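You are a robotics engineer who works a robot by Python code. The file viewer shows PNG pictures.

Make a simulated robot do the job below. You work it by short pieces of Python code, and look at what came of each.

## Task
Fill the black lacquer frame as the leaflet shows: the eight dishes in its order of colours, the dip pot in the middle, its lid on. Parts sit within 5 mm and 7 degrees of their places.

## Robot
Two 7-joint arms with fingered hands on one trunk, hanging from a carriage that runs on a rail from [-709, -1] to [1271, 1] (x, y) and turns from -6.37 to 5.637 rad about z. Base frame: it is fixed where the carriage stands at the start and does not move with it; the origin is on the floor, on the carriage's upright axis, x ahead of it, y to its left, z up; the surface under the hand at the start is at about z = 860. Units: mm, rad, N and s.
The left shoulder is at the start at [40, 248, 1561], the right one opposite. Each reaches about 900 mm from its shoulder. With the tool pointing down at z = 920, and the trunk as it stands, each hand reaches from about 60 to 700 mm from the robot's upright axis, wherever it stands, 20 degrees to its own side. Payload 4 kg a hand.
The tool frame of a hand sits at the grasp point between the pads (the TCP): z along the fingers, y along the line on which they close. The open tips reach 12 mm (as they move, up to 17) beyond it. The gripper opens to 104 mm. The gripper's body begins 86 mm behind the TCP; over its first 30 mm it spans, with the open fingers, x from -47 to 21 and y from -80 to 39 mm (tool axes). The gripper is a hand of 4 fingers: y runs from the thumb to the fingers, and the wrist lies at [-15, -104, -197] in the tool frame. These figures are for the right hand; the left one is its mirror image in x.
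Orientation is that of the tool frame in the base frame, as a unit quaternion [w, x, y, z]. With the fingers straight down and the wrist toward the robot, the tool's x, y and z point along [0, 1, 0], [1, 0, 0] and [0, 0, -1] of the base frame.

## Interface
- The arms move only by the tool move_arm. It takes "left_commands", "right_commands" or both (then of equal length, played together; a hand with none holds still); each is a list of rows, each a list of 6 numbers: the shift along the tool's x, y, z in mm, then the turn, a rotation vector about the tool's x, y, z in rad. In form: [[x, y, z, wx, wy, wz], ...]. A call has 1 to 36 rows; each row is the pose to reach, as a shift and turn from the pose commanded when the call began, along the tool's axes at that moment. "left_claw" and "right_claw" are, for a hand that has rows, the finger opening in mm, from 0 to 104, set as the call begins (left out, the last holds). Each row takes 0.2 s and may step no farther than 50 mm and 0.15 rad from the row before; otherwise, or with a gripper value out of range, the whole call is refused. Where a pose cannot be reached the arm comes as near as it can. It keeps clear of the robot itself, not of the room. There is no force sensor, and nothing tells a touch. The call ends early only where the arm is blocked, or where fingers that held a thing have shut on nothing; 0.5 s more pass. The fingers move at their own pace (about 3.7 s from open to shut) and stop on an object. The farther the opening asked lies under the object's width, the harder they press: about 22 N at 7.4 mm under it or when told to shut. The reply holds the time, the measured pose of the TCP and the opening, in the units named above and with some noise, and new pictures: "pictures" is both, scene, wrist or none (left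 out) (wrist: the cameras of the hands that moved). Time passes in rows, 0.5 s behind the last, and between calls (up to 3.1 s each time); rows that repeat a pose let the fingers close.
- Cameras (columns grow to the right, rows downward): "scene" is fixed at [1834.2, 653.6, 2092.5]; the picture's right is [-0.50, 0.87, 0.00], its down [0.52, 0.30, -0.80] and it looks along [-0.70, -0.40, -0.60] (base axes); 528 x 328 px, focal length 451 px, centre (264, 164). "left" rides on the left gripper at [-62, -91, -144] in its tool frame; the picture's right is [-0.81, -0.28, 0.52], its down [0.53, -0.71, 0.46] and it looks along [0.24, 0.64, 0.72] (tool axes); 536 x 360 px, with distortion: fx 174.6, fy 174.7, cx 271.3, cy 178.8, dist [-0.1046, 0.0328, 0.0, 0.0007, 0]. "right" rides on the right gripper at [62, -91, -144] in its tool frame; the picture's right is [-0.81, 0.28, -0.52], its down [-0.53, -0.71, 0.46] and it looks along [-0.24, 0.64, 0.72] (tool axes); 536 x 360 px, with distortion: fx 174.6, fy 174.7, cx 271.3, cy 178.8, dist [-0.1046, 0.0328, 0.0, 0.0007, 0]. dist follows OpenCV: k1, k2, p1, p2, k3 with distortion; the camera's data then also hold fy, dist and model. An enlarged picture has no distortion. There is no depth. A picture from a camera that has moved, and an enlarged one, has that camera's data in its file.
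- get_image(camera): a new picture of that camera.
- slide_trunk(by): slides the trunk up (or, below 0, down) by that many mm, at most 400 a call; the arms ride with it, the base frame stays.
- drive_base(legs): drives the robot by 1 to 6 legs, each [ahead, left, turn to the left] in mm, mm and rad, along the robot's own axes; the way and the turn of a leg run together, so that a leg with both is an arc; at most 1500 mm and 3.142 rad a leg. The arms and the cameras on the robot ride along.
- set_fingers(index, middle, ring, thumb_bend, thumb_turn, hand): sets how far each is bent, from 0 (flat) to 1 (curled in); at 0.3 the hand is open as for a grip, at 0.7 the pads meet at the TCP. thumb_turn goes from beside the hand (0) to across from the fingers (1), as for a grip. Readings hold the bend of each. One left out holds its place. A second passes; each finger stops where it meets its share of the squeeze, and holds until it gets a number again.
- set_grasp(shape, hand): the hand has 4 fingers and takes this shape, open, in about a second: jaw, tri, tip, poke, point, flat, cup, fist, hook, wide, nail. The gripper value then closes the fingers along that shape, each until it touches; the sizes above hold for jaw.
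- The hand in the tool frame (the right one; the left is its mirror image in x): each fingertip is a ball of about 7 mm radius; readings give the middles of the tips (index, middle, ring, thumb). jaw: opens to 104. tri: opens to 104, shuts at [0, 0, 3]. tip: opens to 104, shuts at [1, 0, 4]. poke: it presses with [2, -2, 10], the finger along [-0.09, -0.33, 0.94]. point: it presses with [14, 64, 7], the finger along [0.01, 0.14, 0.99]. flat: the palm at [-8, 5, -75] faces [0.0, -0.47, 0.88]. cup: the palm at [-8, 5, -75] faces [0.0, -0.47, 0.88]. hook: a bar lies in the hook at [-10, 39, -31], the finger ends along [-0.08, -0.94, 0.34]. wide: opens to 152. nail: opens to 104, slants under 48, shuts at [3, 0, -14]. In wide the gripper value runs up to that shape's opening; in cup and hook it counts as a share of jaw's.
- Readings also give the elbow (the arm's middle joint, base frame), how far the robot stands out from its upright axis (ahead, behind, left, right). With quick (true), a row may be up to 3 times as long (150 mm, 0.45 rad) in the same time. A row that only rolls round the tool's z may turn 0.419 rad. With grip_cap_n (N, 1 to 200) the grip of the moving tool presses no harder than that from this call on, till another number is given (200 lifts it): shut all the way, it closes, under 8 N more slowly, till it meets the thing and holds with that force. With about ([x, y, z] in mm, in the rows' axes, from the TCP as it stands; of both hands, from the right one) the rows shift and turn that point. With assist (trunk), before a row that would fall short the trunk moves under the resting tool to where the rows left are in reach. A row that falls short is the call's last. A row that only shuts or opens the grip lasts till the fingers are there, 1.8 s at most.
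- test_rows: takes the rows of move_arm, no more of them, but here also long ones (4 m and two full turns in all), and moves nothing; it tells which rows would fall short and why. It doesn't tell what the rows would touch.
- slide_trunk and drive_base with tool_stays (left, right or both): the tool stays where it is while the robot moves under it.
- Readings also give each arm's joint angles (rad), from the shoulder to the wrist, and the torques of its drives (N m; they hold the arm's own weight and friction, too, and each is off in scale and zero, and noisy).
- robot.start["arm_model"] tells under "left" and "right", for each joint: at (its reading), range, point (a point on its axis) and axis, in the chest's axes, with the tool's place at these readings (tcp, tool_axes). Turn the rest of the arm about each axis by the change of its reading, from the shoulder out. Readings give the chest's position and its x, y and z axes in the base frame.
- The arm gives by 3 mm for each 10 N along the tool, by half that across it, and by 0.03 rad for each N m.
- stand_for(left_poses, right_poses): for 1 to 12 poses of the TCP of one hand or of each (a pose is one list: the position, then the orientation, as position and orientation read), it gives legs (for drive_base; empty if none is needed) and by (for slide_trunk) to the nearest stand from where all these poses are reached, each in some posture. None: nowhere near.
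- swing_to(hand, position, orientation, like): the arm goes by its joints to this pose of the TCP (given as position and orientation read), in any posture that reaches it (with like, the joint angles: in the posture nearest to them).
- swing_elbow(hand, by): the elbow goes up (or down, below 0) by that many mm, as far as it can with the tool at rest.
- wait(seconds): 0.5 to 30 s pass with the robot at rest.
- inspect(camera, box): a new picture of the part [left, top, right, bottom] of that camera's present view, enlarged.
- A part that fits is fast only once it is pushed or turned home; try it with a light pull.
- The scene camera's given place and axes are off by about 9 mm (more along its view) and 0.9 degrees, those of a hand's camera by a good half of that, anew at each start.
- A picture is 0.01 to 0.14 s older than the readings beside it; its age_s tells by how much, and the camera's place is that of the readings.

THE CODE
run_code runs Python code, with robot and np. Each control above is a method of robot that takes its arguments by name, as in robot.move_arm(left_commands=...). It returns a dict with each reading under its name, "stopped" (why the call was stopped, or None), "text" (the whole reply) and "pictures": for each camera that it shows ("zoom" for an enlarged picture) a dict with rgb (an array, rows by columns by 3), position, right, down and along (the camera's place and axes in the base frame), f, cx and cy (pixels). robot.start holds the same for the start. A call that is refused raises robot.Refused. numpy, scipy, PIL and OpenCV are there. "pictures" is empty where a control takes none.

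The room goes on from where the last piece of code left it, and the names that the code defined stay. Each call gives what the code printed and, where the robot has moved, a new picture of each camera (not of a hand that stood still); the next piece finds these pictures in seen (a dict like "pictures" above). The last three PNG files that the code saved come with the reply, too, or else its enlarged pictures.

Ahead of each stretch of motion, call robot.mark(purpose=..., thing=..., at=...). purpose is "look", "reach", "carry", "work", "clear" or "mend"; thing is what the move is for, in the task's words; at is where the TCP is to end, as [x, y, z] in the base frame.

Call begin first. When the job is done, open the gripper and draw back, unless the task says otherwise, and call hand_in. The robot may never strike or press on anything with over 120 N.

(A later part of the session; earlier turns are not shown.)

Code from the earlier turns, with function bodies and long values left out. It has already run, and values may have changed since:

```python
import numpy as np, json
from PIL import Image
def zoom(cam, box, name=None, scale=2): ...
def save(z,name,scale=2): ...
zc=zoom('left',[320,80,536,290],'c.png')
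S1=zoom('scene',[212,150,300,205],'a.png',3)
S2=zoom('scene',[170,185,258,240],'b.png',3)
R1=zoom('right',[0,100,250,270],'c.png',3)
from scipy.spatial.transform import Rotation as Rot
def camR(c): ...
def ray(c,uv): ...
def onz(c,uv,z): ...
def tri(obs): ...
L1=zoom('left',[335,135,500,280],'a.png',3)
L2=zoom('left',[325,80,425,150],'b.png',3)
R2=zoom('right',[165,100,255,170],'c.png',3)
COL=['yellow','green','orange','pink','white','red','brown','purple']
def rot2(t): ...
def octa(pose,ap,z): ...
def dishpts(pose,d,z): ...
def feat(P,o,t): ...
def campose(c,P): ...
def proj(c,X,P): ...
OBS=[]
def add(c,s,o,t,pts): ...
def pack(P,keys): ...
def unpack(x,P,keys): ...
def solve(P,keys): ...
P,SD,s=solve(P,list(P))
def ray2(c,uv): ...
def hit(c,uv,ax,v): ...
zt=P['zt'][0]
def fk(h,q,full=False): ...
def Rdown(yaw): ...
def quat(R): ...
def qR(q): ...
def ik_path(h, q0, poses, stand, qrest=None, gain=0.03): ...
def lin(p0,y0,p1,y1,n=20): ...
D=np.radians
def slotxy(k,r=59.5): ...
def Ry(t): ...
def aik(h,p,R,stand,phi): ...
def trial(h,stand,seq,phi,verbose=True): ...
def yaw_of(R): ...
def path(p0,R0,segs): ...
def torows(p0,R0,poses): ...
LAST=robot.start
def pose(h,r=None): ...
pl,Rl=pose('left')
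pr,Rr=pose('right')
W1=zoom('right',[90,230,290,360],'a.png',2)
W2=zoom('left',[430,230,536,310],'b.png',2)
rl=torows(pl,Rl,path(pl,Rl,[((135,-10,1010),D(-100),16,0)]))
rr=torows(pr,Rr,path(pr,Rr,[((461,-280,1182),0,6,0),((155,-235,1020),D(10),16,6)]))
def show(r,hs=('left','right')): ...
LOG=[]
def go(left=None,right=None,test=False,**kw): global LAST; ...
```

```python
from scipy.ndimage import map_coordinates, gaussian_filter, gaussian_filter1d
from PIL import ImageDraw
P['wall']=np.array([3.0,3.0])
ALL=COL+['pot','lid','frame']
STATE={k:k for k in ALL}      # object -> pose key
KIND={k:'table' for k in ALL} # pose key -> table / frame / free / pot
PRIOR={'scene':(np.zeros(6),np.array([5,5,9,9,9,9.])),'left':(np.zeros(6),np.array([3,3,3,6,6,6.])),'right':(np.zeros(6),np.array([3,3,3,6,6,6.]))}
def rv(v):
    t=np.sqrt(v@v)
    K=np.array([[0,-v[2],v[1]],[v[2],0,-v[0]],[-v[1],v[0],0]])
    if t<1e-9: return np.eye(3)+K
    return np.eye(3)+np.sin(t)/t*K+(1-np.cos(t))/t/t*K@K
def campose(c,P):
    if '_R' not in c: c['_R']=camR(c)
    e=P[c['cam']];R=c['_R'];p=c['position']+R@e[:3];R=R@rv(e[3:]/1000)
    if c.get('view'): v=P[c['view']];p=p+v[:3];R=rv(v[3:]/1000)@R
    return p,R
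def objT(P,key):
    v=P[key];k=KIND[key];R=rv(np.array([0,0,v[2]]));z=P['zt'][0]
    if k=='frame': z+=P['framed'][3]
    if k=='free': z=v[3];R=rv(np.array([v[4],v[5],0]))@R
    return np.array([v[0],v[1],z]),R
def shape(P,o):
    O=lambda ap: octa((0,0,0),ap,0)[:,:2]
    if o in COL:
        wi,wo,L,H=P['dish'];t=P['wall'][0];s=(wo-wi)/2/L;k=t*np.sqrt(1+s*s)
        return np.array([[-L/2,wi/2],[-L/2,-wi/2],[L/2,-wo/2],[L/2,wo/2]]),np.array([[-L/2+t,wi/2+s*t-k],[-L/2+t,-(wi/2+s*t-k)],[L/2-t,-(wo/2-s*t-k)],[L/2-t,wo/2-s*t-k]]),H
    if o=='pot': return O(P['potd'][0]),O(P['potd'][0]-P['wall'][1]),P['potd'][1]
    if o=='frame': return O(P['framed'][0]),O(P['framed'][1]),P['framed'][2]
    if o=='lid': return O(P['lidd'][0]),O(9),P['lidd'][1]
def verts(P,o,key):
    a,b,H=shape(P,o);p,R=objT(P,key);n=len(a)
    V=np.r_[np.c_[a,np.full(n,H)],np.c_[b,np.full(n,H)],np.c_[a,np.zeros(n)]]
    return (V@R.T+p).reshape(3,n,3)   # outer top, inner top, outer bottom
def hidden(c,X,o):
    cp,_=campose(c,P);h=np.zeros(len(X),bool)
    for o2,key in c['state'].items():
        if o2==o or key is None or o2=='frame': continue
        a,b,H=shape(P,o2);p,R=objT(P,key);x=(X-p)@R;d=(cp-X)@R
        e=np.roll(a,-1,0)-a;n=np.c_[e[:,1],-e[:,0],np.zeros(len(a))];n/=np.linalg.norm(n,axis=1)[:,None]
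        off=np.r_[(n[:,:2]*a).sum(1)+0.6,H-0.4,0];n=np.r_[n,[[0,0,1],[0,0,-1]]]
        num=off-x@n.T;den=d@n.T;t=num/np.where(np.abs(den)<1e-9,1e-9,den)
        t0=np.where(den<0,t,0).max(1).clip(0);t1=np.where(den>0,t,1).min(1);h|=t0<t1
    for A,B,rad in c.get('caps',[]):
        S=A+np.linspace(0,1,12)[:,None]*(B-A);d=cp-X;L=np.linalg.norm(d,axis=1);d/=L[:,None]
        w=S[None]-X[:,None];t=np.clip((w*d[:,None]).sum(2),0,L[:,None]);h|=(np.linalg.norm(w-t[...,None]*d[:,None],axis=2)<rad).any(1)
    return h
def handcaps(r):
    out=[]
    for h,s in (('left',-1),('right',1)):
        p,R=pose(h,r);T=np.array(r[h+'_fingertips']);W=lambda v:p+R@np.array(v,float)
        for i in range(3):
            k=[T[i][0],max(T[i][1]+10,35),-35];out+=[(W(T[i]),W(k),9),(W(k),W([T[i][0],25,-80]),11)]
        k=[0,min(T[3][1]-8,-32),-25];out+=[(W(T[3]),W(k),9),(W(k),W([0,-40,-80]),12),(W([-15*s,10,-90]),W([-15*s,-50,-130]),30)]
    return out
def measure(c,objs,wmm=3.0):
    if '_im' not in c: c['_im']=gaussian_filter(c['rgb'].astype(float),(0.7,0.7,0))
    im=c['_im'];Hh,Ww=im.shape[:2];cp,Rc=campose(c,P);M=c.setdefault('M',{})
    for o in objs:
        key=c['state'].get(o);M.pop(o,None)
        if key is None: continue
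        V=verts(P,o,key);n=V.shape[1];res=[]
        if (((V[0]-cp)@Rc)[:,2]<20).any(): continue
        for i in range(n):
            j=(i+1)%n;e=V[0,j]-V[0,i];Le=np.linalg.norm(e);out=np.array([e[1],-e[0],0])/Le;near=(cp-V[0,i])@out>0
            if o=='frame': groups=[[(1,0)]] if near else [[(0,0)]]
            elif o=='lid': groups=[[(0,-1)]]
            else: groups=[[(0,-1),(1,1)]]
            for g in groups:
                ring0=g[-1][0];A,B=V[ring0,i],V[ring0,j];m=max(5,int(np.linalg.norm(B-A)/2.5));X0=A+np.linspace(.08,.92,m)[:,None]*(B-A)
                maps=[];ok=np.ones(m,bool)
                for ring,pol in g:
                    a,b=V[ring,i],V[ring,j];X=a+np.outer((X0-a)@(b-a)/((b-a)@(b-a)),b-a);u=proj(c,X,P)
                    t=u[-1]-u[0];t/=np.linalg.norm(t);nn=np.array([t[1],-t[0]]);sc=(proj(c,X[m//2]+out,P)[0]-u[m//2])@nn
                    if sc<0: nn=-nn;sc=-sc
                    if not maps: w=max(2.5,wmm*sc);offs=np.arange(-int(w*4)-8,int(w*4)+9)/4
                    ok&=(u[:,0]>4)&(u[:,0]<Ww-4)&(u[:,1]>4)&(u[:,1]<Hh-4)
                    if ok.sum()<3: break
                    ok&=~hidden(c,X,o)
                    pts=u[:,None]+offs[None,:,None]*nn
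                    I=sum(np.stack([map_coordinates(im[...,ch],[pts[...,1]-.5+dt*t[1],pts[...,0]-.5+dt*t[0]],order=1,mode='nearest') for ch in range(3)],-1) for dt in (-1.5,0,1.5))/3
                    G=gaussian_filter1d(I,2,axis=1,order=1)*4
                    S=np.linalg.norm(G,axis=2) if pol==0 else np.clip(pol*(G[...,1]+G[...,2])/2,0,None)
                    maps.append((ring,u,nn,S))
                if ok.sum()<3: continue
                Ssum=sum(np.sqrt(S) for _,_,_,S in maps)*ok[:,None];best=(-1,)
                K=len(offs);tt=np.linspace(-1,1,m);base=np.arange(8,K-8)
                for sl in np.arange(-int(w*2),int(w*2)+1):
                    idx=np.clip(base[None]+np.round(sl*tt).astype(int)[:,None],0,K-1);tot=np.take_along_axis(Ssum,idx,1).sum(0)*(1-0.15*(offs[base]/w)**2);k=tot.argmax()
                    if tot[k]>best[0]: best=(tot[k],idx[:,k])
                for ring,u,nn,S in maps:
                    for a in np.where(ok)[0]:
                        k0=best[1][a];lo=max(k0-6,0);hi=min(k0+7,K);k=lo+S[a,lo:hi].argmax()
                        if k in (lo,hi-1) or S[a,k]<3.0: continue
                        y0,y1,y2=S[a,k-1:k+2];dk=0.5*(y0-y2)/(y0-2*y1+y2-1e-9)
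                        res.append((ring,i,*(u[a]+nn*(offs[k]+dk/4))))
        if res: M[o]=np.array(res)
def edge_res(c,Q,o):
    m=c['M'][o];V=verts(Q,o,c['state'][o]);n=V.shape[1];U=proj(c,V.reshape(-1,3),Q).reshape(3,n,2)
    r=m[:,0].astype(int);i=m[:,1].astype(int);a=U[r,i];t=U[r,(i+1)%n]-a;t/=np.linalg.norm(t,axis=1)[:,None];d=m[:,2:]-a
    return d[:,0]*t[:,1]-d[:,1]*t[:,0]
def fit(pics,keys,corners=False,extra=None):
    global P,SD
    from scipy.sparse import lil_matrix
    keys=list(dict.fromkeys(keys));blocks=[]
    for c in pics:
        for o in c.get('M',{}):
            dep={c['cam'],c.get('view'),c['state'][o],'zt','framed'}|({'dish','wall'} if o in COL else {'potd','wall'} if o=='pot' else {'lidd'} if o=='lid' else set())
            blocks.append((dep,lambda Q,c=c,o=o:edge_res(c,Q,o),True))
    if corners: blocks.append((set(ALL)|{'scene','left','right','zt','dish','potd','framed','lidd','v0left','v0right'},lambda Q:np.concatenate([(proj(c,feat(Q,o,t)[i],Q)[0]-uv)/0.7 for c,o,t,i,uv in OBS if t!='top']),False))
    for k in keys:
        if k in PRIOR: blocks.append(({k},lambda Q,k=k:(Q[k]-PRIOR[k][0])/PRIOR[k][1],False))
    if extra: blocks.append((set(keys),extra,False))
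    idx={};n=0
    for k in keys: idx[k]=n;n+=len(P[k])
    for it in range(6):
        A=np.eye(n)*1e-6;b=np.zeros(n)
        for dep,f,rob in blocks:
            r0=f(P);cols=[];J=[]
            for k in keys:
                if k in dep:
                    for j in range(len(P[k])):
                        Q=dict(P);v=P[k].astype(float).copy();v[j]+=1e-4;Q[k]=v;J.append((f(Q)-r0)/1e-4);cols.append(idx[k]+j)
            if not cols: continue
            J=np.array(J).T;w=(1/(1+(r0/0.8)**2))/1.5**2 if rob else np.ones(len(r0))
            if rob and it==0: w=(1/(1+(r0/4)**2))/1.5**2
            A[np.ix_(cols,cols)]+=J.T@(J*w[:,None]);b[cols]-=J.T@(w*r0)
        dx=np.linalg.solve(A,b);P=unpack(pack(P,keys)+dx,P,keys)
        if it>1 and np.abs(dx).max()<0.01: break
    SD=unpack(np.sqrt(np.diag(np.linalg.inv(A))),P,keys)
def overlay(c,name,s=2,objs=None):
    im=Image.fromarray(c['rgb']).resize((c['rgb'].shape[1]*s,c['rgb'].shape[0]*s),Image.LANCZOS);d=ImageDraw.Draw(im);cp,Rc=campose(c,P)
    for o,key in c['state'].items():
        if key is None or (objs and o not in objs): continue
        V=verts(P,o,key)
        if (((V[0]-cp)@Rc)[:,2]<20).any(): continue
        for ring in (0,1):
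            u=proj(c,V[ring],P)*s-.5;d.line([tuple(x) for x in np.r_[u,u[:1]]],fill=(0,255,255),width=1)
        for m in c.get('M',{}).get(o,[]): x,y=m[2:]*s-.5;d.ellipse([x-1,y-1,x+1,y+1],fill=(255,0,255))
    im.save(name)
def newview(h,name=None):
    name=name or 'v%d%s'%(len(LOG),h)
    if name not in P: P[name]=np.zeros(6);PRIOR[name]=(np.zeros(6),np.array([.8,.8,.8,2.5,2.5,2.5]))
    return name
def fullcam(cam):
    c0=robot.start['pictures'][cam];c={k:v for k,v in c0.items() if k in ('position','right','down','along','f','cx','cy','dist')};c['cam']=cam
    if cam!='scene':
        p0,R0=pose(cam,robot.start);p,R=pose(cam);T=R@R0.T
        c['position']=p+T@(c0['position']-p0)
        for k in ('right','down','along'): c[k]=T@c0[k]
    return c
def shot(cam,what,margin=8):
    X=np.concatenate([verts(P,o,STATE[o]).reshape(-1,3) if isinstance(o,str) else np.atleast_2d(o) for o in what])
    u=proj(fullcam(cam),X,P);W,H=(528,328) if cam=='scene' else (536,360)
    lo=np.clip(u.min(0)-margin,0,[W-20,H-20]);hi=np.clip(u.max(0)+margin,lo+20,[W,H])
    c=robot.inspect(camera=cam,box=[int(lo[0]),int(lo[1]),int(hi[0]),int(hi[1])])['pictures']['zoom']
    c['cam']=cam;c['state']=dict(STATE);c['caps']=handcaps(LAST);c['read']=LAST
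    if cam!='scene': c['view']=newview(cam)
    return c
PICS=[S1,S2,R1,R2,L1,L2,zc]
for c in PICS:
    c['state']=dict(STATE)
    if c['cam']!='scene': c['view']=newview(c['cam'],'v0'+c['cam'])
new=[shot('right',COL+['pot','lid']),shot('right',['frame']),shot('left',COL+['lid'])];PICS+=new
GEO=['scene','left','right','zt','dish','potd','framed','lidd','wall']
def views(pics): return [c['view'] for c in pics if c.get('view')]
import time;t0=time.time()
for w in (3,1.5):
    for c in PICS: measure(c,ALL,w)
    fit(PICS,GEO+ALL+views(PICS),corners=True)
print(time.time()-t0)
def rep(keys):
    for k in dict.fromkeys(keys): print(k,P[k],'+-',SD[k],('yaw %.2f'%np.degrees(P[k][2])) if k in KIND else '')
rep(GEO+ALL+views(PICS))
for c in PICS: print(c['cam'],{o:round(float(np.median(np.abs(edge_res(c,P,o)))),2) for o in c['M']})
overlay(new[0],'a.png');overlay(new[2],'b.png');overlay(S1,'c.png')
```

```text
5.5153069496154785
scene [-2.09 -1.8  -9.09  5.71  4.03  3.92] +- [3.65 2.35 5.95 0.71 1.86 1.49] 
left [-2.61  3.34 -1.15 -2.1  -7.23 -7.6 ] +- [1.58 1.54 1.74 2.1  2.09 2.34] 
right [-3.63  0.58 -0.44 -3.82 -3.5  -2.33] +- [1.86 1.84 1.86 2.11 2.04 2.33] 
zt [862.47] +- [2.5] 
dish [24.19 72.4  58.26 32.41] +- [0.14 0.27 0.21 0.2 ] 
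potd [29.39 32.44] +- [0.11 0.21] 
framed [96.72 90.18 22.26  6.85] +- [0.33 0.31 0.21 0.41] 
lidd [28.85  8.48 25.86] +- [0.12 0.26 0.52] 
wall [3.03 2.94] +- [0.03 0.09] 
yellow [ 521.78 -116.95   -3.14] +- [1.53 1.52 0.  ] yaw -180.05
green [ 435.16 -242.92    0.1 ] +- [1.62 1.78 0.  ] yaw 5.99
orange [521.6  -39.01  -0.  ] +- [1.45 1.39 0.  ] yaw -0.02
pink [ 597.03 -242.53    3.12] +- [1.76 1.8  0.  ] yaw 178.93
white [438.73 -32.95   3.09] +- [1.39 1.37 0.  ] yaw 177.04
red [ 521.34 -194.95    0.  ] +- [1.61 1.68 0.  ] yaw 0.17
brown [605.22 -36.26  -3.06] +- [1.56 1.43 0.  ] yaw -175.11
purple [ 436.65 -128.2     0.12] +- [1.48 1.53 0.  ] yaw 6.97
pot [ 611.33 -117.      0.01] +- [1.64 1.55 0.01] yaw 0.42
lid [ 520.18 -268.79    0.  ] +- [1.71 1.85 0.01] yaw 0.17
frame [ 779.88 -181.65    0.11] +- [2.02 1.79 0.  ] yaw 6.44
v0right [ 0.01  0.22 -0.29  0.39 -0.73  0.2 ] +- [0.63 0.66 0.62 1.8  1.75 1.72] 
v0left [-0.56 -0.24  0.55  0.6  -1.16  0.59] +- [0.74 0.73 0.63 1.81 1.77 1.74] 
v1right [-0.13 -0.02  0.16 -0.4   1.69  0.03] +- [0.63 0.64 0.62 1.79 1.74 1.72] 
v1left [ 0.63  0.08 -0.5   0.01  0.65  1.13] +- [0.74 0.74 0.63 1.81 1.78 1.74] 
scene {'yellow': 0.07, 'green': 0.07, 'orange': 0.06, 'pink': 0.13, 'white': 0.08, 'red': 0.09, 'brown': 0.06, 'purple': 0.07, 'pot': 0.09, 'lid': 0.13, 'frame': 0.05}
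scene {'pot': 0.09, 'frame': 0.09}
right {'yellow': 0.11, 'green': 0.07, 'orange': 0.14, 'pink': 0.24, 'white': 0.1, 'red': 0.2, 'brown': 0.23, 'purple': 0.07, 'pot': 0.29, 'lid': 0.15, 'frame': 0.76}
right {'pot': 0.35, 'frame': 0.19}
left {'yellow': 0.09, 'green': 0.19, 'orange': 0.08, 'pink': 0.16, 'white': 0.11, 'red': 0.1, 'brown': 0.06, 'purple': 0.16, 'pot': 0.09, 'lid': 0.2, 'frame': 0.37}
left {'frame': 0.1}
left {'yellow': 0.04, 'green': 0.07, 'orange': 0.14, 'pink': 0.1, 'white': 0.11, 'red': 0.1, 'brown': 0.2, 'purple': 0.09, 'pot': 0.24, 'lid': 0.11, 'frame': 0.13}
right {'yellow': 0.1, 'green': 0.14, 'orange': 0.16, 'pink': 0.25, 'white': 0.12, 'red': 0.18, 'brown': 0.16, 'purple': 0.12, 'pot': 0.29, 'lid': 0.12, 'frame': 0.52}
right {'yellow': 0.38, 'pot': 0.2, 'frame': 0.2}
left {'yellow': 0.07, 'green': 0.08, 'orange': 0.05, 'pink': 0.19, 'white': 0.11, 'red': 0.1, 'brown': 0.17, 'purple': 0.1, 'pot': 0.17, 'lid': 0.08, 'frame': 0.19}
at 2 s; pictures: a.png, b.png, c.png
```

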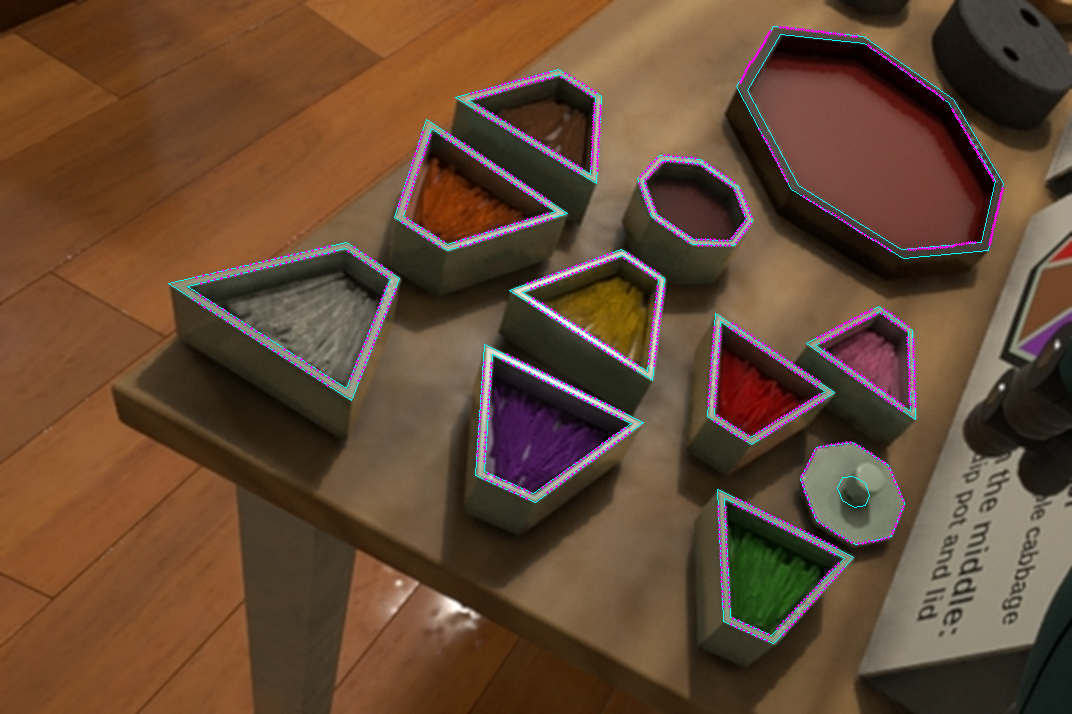

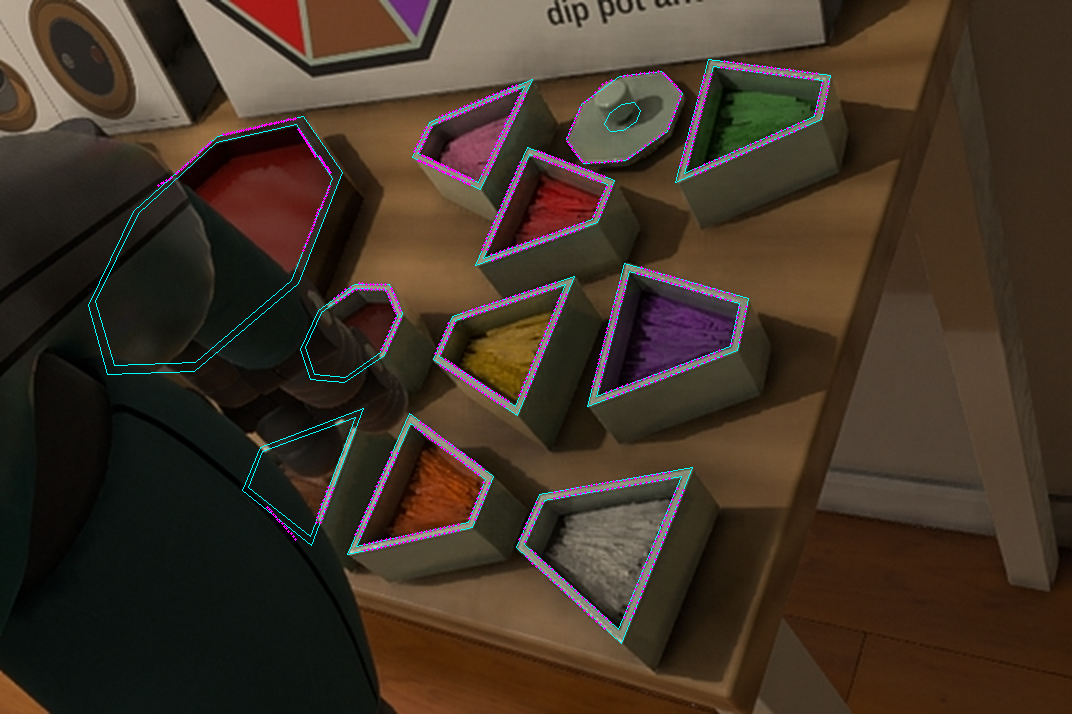

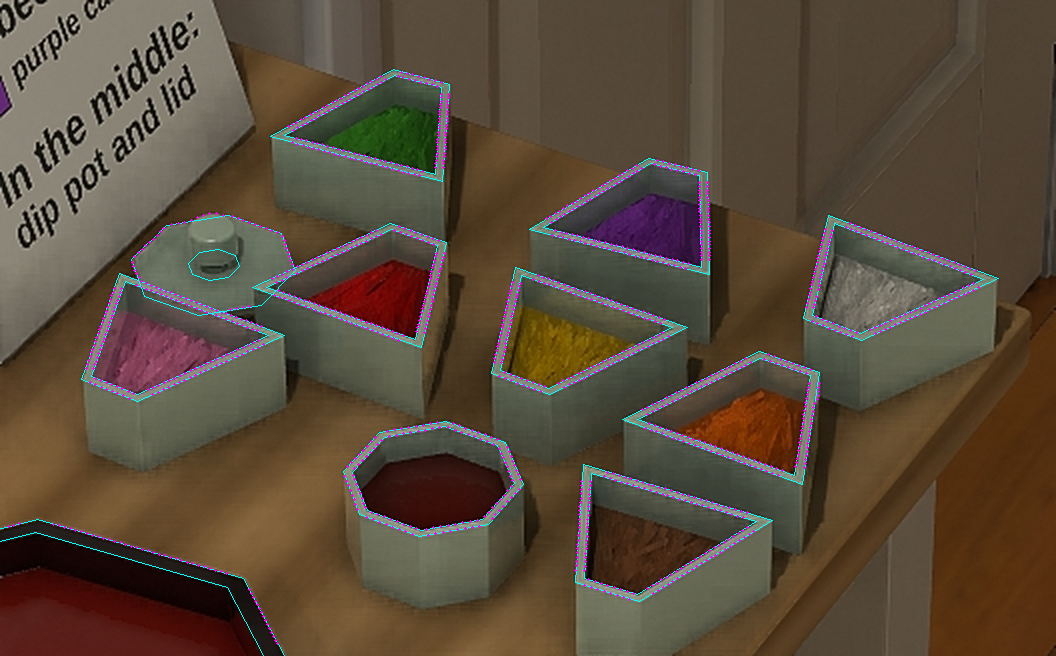

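```python
go(left=[((135,-10,1010),D(-55),10,0)],right=[((155,-235,1020),D(25),10,0)])
```

```text
t 5.2 stopped stopped in row 9 (right hand): the arm was blocked; the commanded pose is now the measured one base [-2.2, -0.3, -0.001] chest [0.4, -0.3, 1560.8] out [269.0, 285.0, 503.0, 453.0]
left [ 168.7    0.7 1022.2] yaw -91.49 tilt [-0.46  0.12] gap 103.5 q [0.045, 0.675, -1.192, 2.073, 0.572, -0.852, -0.492] elbow [63.3, 429.4, 1290.3]
    tips [[-5.4, 58.0, 3.6], [11.2, 59.4, 3.7], [28.9, 59.9, -0.4], [0.1, -59.4, 2.4]] tau [3.74, 1.61, 2.28, 7.37, 0.21, 0.52, 0.0]
right [ 182.8 -232.3 1036. ] yaw 20.20 tilt [-0.56  0.39] gap 103.7 q [-1.089, 0.428, -0.04, 2.295, 0.206, -0.517, -0.042] elbow [-206.2, -382.3, 1394.4]
    tips [[5.7, 58.5, 3.0], [-10.6, 59.2, 3.6], [-28.2, 58.8, 0.4], [-0.4, -58.8, 0.9]] tau [-6.18, 3.96, 0.52, 7.41, 0.02, 0.9, 0.01]
Traceback (most recent call last):
  File "code15", line 2, in <module>
    go(left=[((135,-10,1010),D(-55),10,0)],right=[((155,-235,1020),D(25),10,0)])
    ~~^^^^^^^^^^^^^^^^^^^^^^^^^^^^^^^^^^^^^^^^^^^^^^^^^^^^^^^^^^^^^^^^^^^^^^^^^^
  File "code13", line 23, in go
    if LAST['stopped']: raise RuntimeError(LAST['stopped'])
                        ^^^^^^^^^^^^^^^^^^^^^^^^^^^^^^^^^^^
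RuntimeError: stopped in row 9 (right hand): the arm was blocked; the commanded pose is now the measured one
at 5 s; pictures: scene, right, left
```

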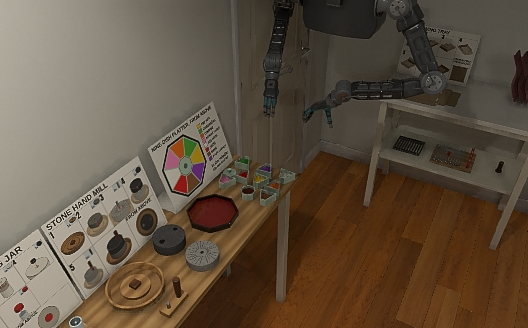

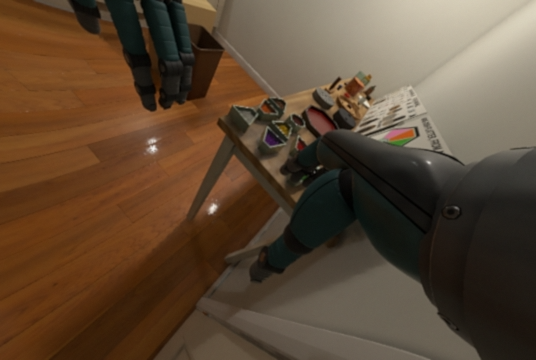

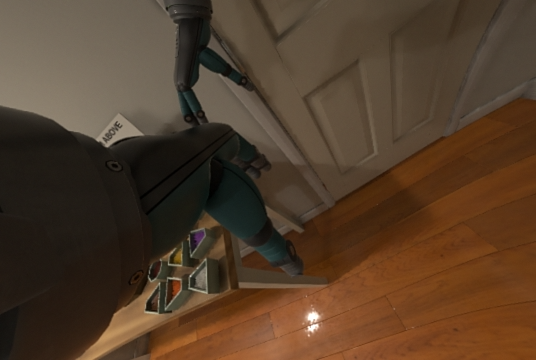

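```python
print(LAST['text'][:600])
zoom('scene',[225,0,345,90],'a.png',2);zoom('left',[150,0,536,200],'b.png',2)
```

```text
clock: 5.2
left_position: [168.7, 0.7, 1022.2]
left_orientation: [0.004, 1.0, -0.013, 0.001]
left_finger_gap: 103.5
left_shape: jaw
left_bend: [0.3, 0.3, 0.3, 0.3, 0.97]
left_fingertips: [[-5.4, 58.0, 3.6], [11.2, 59.4, 3.7], [28.9, 59.9, -0.4], [0.1, -59.4, 2.4]]
left_joint angles: [0.045, 0.675, -1.192, 2.073, 0.572, -0.852, -0.492]
left_joint torques: [3.74, 1.61, 2.28, 7.37, 0.21, 0.52, 0.0]
left_elbow: [63.3, 429.4, 1290.3]
right_position: [182.8, -232.3, 1036.0]
right_orientation: [0.0, 0.572, 0.82, 0.006]
right_finger_gap: 103.7
right_shape: jaw
right_bend: [0.3, 0.3, 0.3, 0.3, 0.97]
ri
at 5 s; pictures: a.png, b.png
```

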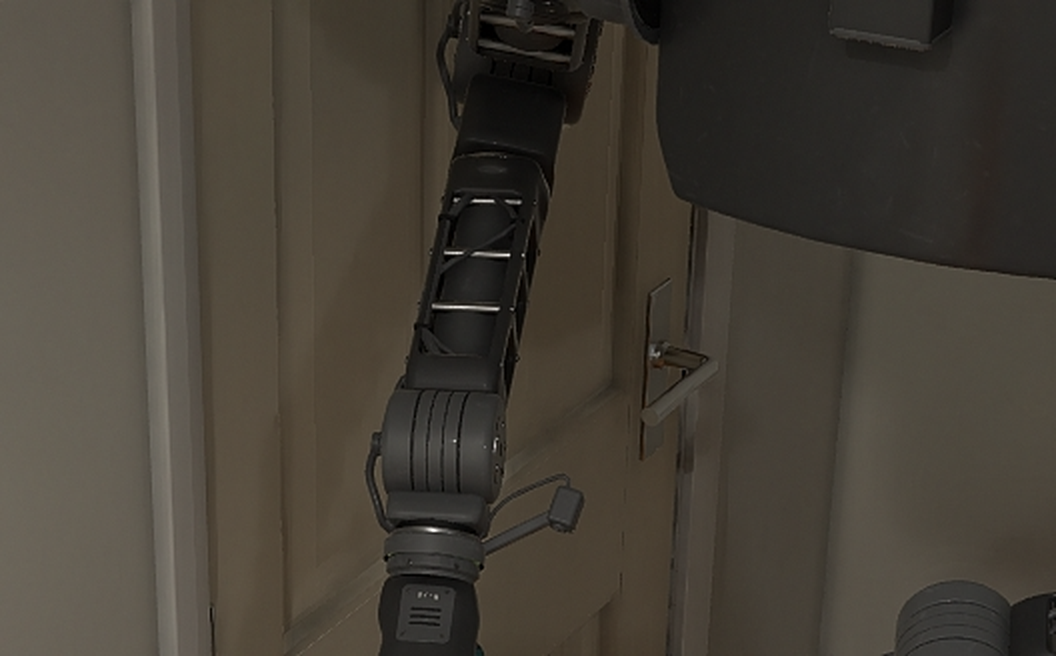

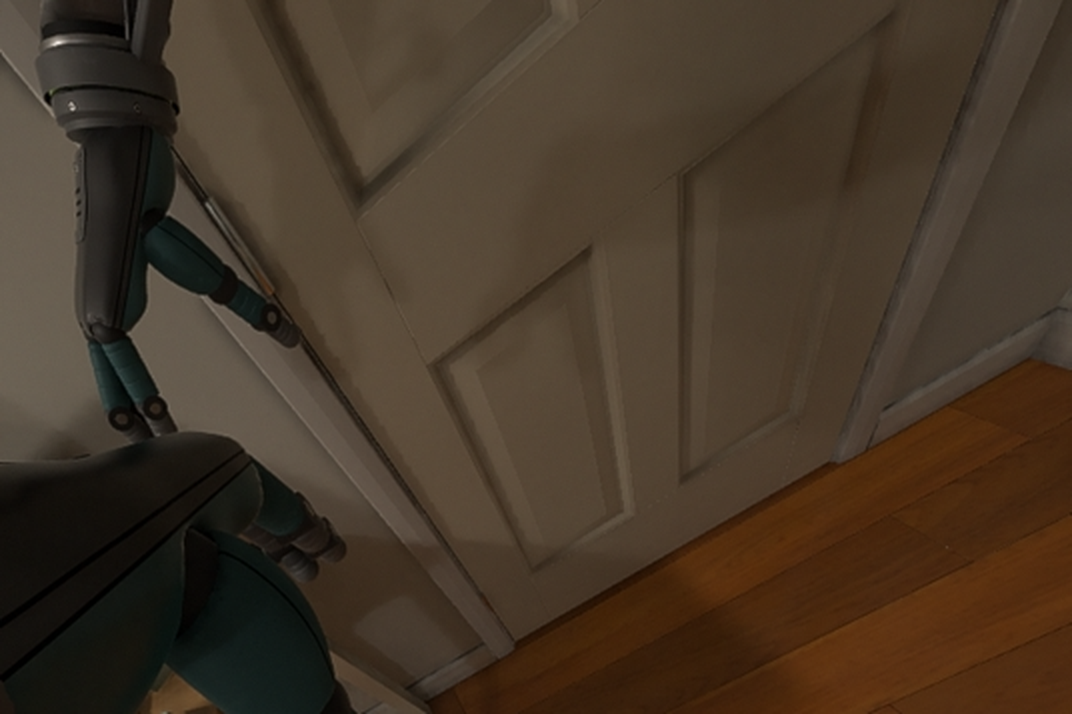

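```python
robot.mark(purpose='reach',thing='egg yolk dish (yellow)',at=[672,-160,1022])
th=D(72)
LAST=robot.drive_base(legs=[[0,0,-float(th)],[float(620*np.cos(th)),float(620*np.sin(th)),0]]);LOG.append(LAST);show(LAST)
```

```text
t 11.9 stopped None base [614.4, -0.9, -1.249] chest [614.6, 1.1, 1560.1] out [269.0, 285.0, 503.0, 453.0]
left [ 668.  -159.2 1022.6] yaw -163.01 tilt [-0.57 -0.  ] gap 103.5 q [0.045, 0.675, -1.192, 2.073, 0.572, -0.852, -0.492] elbow [1039.7, 75.5, 1290.7]
    tips [[-5.4, 58.0, 3.6], [11.2, 59.4, 3.7], [28.9, 59.9, -0.4], [0.1, -59.4, 2.4]] tau [3.59, 0.78, 2.37, 7.5, 0.12, 0.5, -0.05]
right [ 452.8 -245.8 1035.1] yaw -51.36 tilt [-0.55  0.53] gap 103.7 q [-1.087, 0.428, -0.04, 2.295, 0.206, -0.518, -0.04] elbow [186.5, 78.5, 1393.4]
    tips [[5.7, 58.5, 3.0], [-10.6, 59.2, 3.6], [-28.2, 58.8, 0.4], [-0.4, -58.8, 0.9]] tau [-6.13, 4.06, 0.45, 7.23, 0.15, 0.97, 0.02]
at 12 s; pictures: scene, right, left
```

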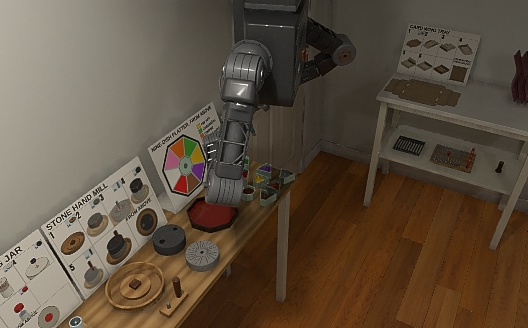

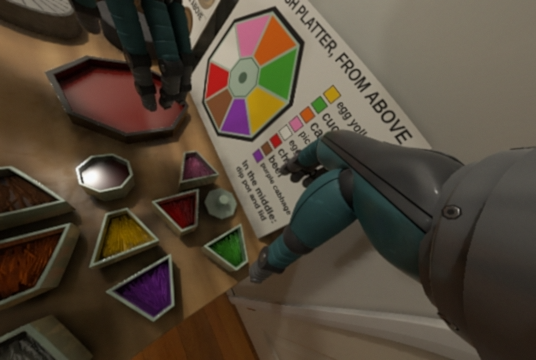

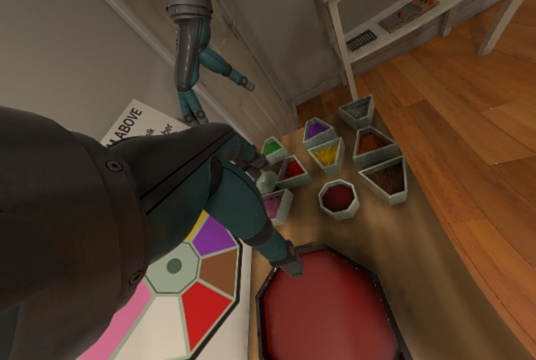

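```python
P['pre']=np.zeros(3);PRIOR['pre']=(np.zeros(3),np.array([2.5,2.5,3.]))
for c in PICS: c['pre']=c['cam']!='scene'
def campose(c,P):
    if '_R' not in c: c['_R']=camR(c)
    e=P[c['cam']];R=c['_R'];p=c['position']+R@e[:3];R=R@rv(e[3:]/1000)
    if c.get('view'): v=P[c['view']];p=p+v[:3];R=rv(v[3:]/1000)@R
    return p,R
# views from before the drive share an unknown small base offset
for k in ('v0left','v0right','v1left','v1right'): PRIOR[k]=(np.zeros(6),np.array([1.8,1.8,.9,2.5,2.5,3.5]))
new=[shot('right',['yellow','purple','green','red','pink','pot','lid']),shot('right',['frame','pot']),shot('left',COL+['pot']),shot('left',['frame'])];PICS+=new
for w in (5,2,1.2):
    for c in new: measure(c,ALL,w)
    fit(PICS,GEO+ALL+views(PICS),corners=True)
rep(GEO+ALL+views(PICS))
def qual(pics):
    for c in pics: print(c['cam'],{o:(round(float(np.median(np.abs(edge_res(c,P,o)))),2),len(c['M'][o])) for o in c['M']})
qual(new)
overlay(new[0],'a.png');overlay(new[2],'b.png');overlay(new[3],'c.png')
robot.mark(purpose='reach',thing='egg yolk dish (yellow)',at=[522,-117,897])
LAST=robot.set_grasp(shape='tri',hand='left')
LAST=robot.set_grasp(shape='tri',hand='right');LOG.append(LAST);show(LAST)
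```

```text
scene [-0.87 -1.97 -4.62  5.62  3.79  3.7 ] +- [3.54 2.14 5.58 0.66 1.84 1.47] 
left [-4.39  2.92  0.73 -1.33 -6.88 -8.65] +- [1.32 1.31 1.61 1.89 1.85 2.22] 
right [-4.58 -2.36  0.14 -3.97 -3.49 -2.85] +- [1.33 1.31 1.62 1.9  1.84 2.23] 
zt [864.32] +- [2.37] 
dish [24.1  72.12 58.01 32.31] +- [0.12 0.25 0.19 0.19] 
potd [29.25 32.33] +- [0.1 0.2] 
framed [96.35 89.88 22.23  6.83] +- [0.3  0.29 0.2  0.41] 
lidd [28.76  8.55 25.83] +- [0.11 0.25 0.51] 
wall [3.02 2.86] +- [0.03 0.07] 
yellow [ 523.15 -115.21   -3.14] +- [0.73 0.73 0.  ] yaw -180.04
green [ 436.92 -240.71    0.11] +- [0.82 0.85 0.  ] yaw 6.02
orange [522.91 -37.58  -0.  ] +- [0.75 0.78 0.  ] yaw -0.01
pink [ 598.11 -240.32    3.12] +- [0.83 0.85 0.  ] yaw 178.96
white [440.38 -31.59   3.09] +- [0.78 0.81 0.  ] yaw 177.05
red [ 522.74 -192.92    0.  ] +- [0.75 0.77 0.  ] yaw 0.13
brown [606.19 -34.77  -3.06] +- [0.8 0.8 0. ] yaw -175.05
purple [ 438.36 -126.43    0.12] +- [0.76 0.76 0.  ] yaw 6.95
pot [ 612.33 -115.24    0.  ] +- [0.79 0.76 0.01] yaw 0.29
lid [ 521.6  -266.41    0.  ] +- [0.82 0.88 0.01] yaw 0.15
frame [ 780.33 -179.58    0.11] +- [1.12 0.95 0.  ] yaw 6.46
v0right [-0.26  0.54 -0.57  0.39 -1.12  0.21] +- [0.9  0.95 0.61 1.61 1.53 1.73] 
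v0left [-0.95 -0.7   0.82  1.46 -0.87  0.84] +- [1.3  1.3  0.59 1.57 1.52 1.73] 
v1right [ 0.14 -0.26  0.06 -0.25  1.29  0.04] +- [1.04 0.98 0.56 1.56 1.5  1.73] 
v1left [ 0.62  1.37 -0.23  0.5   0.3   1.01] +- [1.19 1.17 0.61 1.6  1.56 1.78] 
v3right [0.26 0.14 0.3  0.52 0.69 0.16] +- [0.7  0.71 0.56 1.68 1.54 1.71] 
v3left [-0.19 -0.31 -0.44  1.45  0.97  0.8 ] +- [0.76 0.76 0.58 1.62 1.58 1.72] 
right {'yellow': (0.14, 154), 'green': (0.16, 154), 'orange': (0.28, 70), 'pink': (0.21, 141), 'red': (0.09, 154), 'brown': (0.23, 50), 'purple': (0.21, 154), 'pot': (0.26, 128), 'lid': (0.13, 72)}
right {'pink': (0.12, 141), 'red': (0.16, 72), 'brown': (0.38, 50), 'pot': (0.25, 126), 'lid': (0.23, 38), 'frame': (0.15, 175)}
left {'yellow': (0.09, 154), 'green': (0.25, 120), 'orange': (0.09, 153), 'pink': (0.16, 115), 'white': (0.19, 128), 'red': (0.09, 154), 'brown': (0.07, 154), 'purple': (0.12, 154), 'pot': (0.09, 127), 'lid': (0.21, 42)}
left {'frame': (0.33, 118)}
t 13.7 stopped None base [614.8, -0.9, -1.249] chest [615.1, 1.0, 1560.1] out [270.0, 285.0, 503.0, 453.0]
left [ 669.  -159.  1022.7] yaw -163.01 tilt [-0.5   0.09] gap 102.2 q [0.045, 0.675, -1.192, 2.073, 0.572, -0.852, -0.492] elbow [1039.7, 75.5, 1290.7]
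    tips [[-8.9, 57.7, 2.6], [8.9, 58.4, 3.8], [24.3, -7.4, -56.0], [0.0, -59.8, 2.0]] tau [4.08, 1.51, 1.83, 7.59, 0.3, 0.58, -0.05]
right [ 453.3 -245.9 1035.1] yaw -51.36 tilt [-0.55  0.53] gap 102.0 q [-1.089, 0.428, -0.04, 2.295, 0.206, -0.517, -0.04] elbow [188.3, 78.4, 1397.9]
    tips [[8.7, 58.0, 2.9], [-9.0, 58.7, 4.0], [-25.2, -7.4, -51.5], [-0.4, -58.8, 0.9]] tau [-5.89, 2.87, 0.53, 7.31, 0.09, 0.84, 0.03]
at 14 s; pictures: scene, a.png, b.png, c.png
```

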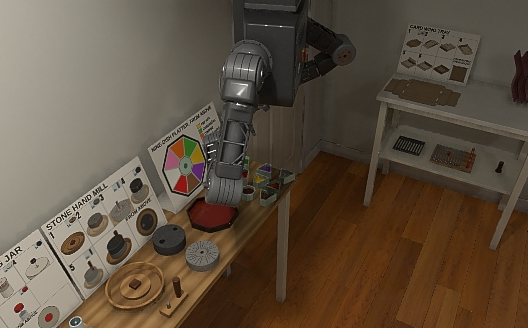

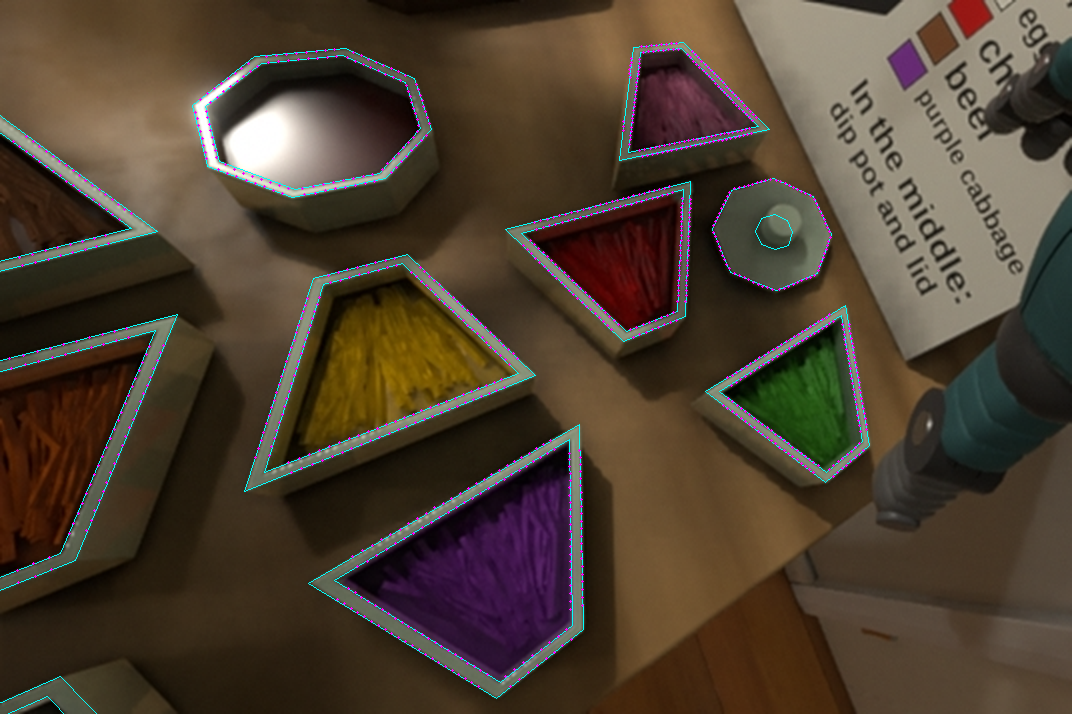

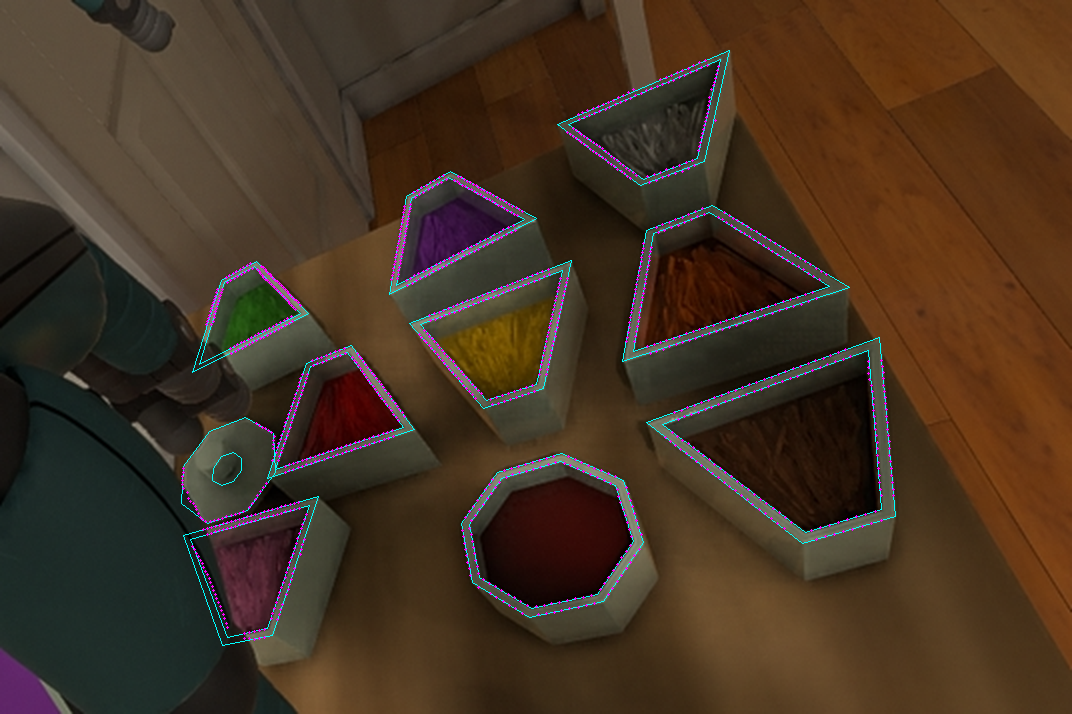

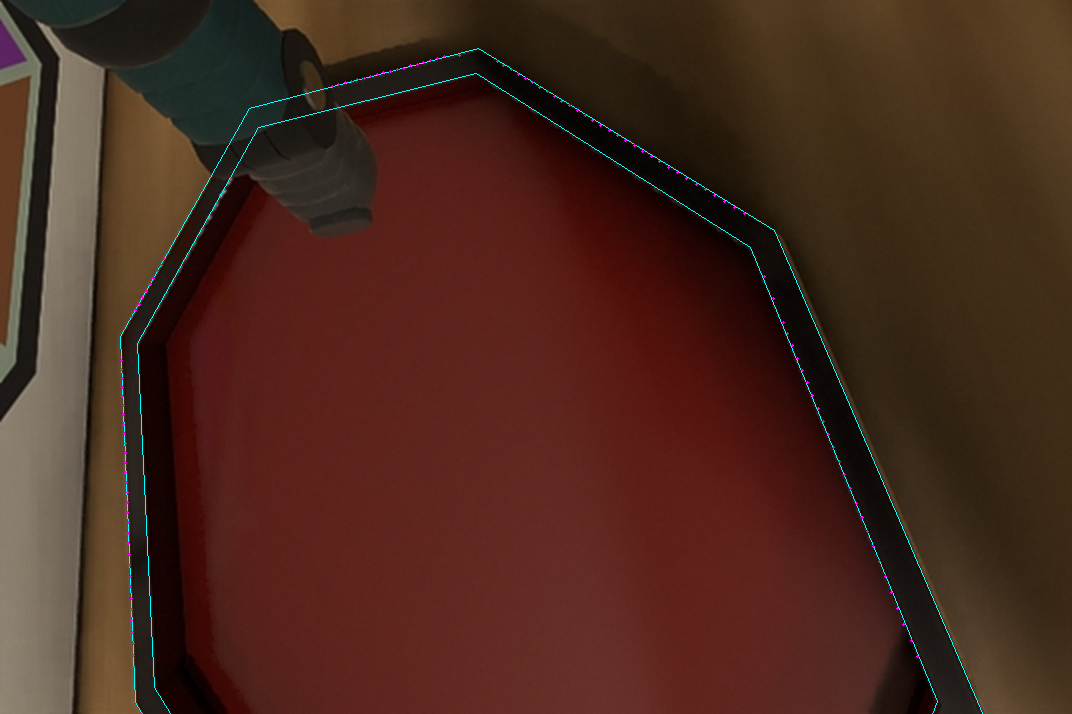

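```python
def wrap(a): return (a+np.pi)%(2*np.pi)-np.pi
def dyaw(h,y): return wrap(y-yaw_of(pose(h)[1]))
robot.mark(purpose='reach',thing='egg yolk dish (yellow)',at=[523,-115,925])
go(left=[((*P['yellow'][:2],925),dyaw('left',P['yellow'][2]),9,0)],right=[((*P['green'][:2],935),dyaw('right',P['green'][2]),10,0)],left_claw=67,right_claw=70)
def handcaps(r):
    out=[]
    for h,s in (('left',-1),('right',1)):
        p,R=pose(h,r);T=np.array(r[h+'_fingertips']);W=lambda v:p+R@np.array(v,float)
        for i in range(2):
            k=[T[i][0],max(T[i][1]+10,35),-35];out+=[(W(T[i]),W(k),9),(W(k),W([T[i][0],25,-80]),11)]
        k=[0,min(T[3][1]-8,-32),-25];out+=[(W(T[3]),W(k),9),(W(k),W([0,-40,-80]),12),(W([-15*s,10,-90]),W([-15*s,-50,-130]),30)]
    return out
new=[shot('left',['yellow','purple'],15),shot('right',['green','red','lid'],10),shot('right',['yellow',pose('left')[0]+[0,0,30]],10)];PICS+=new
for w in (3,1.2):
    for c in new: measure(c,ALL,w)
    fit(PICS,GEO+ALL+views(PICS),corners=True)
rep(GEO+['yellow','green','frame']+views(new));qual(new)
def overlay(c,name,s=2,objs=None,tips=True):
    im=Image.fromarray(np.clip(255*(c['rgb']/255.)**0.75,0,255).astype(np.uint8)).resize((c['rgb'].shape[1]*s,c['rgb'].shape[0]*s),Image.LANCZOS);d=ImageDraw.Draw(im);cp,Rc=campose(c,P)
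    for o,key in c['state'].items():
        if key is None or (objs is not None and o not in objs): continue
        V=verts(P,o,key)
        if (((V[0]-cp)@Rc)[:,2]<20).any(): continue
        for ring in (0,1):
            u=proj(c,V[ring],P)*s-.5;d.line([tuple(x) for x in np.r_[u,u[:1]]],fill=(0,255,255),width=1)
        for m in c.get('M',{}).get(o,[]): x,y=m[2:]*s-.5;d.ellipse([x-1,y-1,x+1,y+1],fill=(255,0,255))
    if tips and 'read' in c:
        for h in ('left','right'):
            p,R=pose(h,c['read'])
            for t in np.array(c['read'][h+'_fingertips'])[[0,1,3]]:
                X=p+R@t
                if ((X-cp)@Rc)[2]<20: continue
                v=X-cp;v/=np.linalg.norm(v);a=np.cross(v,[0,0,1.]);a/=np.linalg.norm(a);b=np.cross(v,a);an=np.linspace(0,2*np.pi,30)
                u=proj(c,X+7*(np.outer(np.cos(an),a)+np.outer(np.sin(an),b)),P)*s-.5;d.line([tuple(x) for x in u],fill=(255,255,0),width=1)
    im.save(name)
for c,n in zip(new,'abc'): overlay(c,n+'.png')
```

```text
t 16.1 stopped None base [614.8, -0.9, -1.249] chest [615.1, 1.0, 1560.2] out [269.0, 94.0, 364.0, 611.0]
left [ 524.5 -116.4  924.6] yaw 179.68 tilt [0.08 0.08] gap 67.1 q [0.08, 0.246, -1.431, 1.548, 0.532, -0.775, -0.712] elbow [920.2, 27.2, 1241.9]
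    tips [[-9.2, 40.1, 4.0], [9.2, 41.5, 4.1], [24.3, -7.4, -56.0], [-0.2, -41.8, 3.0]] tau [2.59, -4.8, 1.06, 7.7, 0.36, 0.46, -0.07]
right [ 436.5 -240.5  936.4] yaw 5.84 tilt [ 0.18 -0.32] gap 70.4 q [-0.019, 1.178, -1.213, 1.85, 1.388, -0.201, -1.138] elbow [121.2, -213.1, 1408.9]
    tips [[8.8, 42.2, 4.1], [-9.1, 42.7, 4.6], [-24.9, -7.1, -54.5], [-0.1, -41.6, 3.2]] tau [2.19, 13.44, 1.83, 4.98, 0.07, 0.19, 0.05]
scene [ -0.6   -1.03 -10.22   5.66   3.73   3.45] +- [3.38 2.05 4.42 0.65 1.73 1.38] 
left [-4.11  3.52  0.17 -1.76 -7.4  -9.42] +- [1.24 1.17 1.56 1.72 1.69 2.02] 
right [-4.31 -1.89  0.22 -3.83 -4.11 -2.88] +- [1.24 1.18 1.56 1.71 1.64 2.01] 
zt [862.73] +- [2.19] 
dish [24.17 72.35 58.18 32.43] +- [0.1  0.19 0.14 0.18] 
potd [29.35 32.45] +- [0.08 0.19] 
framed [96.69 90.19 22.26  6.83] +- [0.23 0.22 0.19 0.41] 
lidd [28.83  8.57 25.91] +- [0.09 0.23 0.51] 
wall [2.99 2.87] +- [0.02 0.07] 
yellow [ 522.89 -115.26   -3.14] +- [0.62 0.62 0.  ] yaw -180.05
green [ 436.38 -241.17    0.11] +- [0.69 0.71 0.  ] yaw 6.06
frame [ 780.96 -179.77    0.11] +- [0.95 0.89 0.  ] yaw 6.47
v5left [0.35 0.04 0.74 0.09 0.58 1.71] +- [0.61 0.61 0.55 1.56 1.93 1.55] 
v5right [ 0.29 -0.02  0.31  1.43  0.42  0.38] +- [0.59 0.6  0.52 1.41 1.39 1.46] 
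left {'yellow': (0.12, 131), 'green': (0.13, 6), 'orange': (0.18, 122), 'white': (0.16, 47), 'red': (0.05, 16), 'brown': (0.11, 24), 'purple': (0.13, 46), 'lid': (0.25, 23)}
right {'yellow': (0.24, 64), 'green': (0.12, 135), 'pink': (0.11, 80), 'red': (0.11, 153), 'purple': (0.2, 108), 'lid': (0.23, 45), 'frame': (0.51, 48)}
right {'yellow': (0.24, 78), 'orange': (0.17, 68), 'red': (0.19, 116), 'purple': (0.25, 102), 'pot': (0.13, 45), 'frame': (0.44, 21)}
at 16 s; pictures: scene, right, left, a.png, b.png, c.png
```

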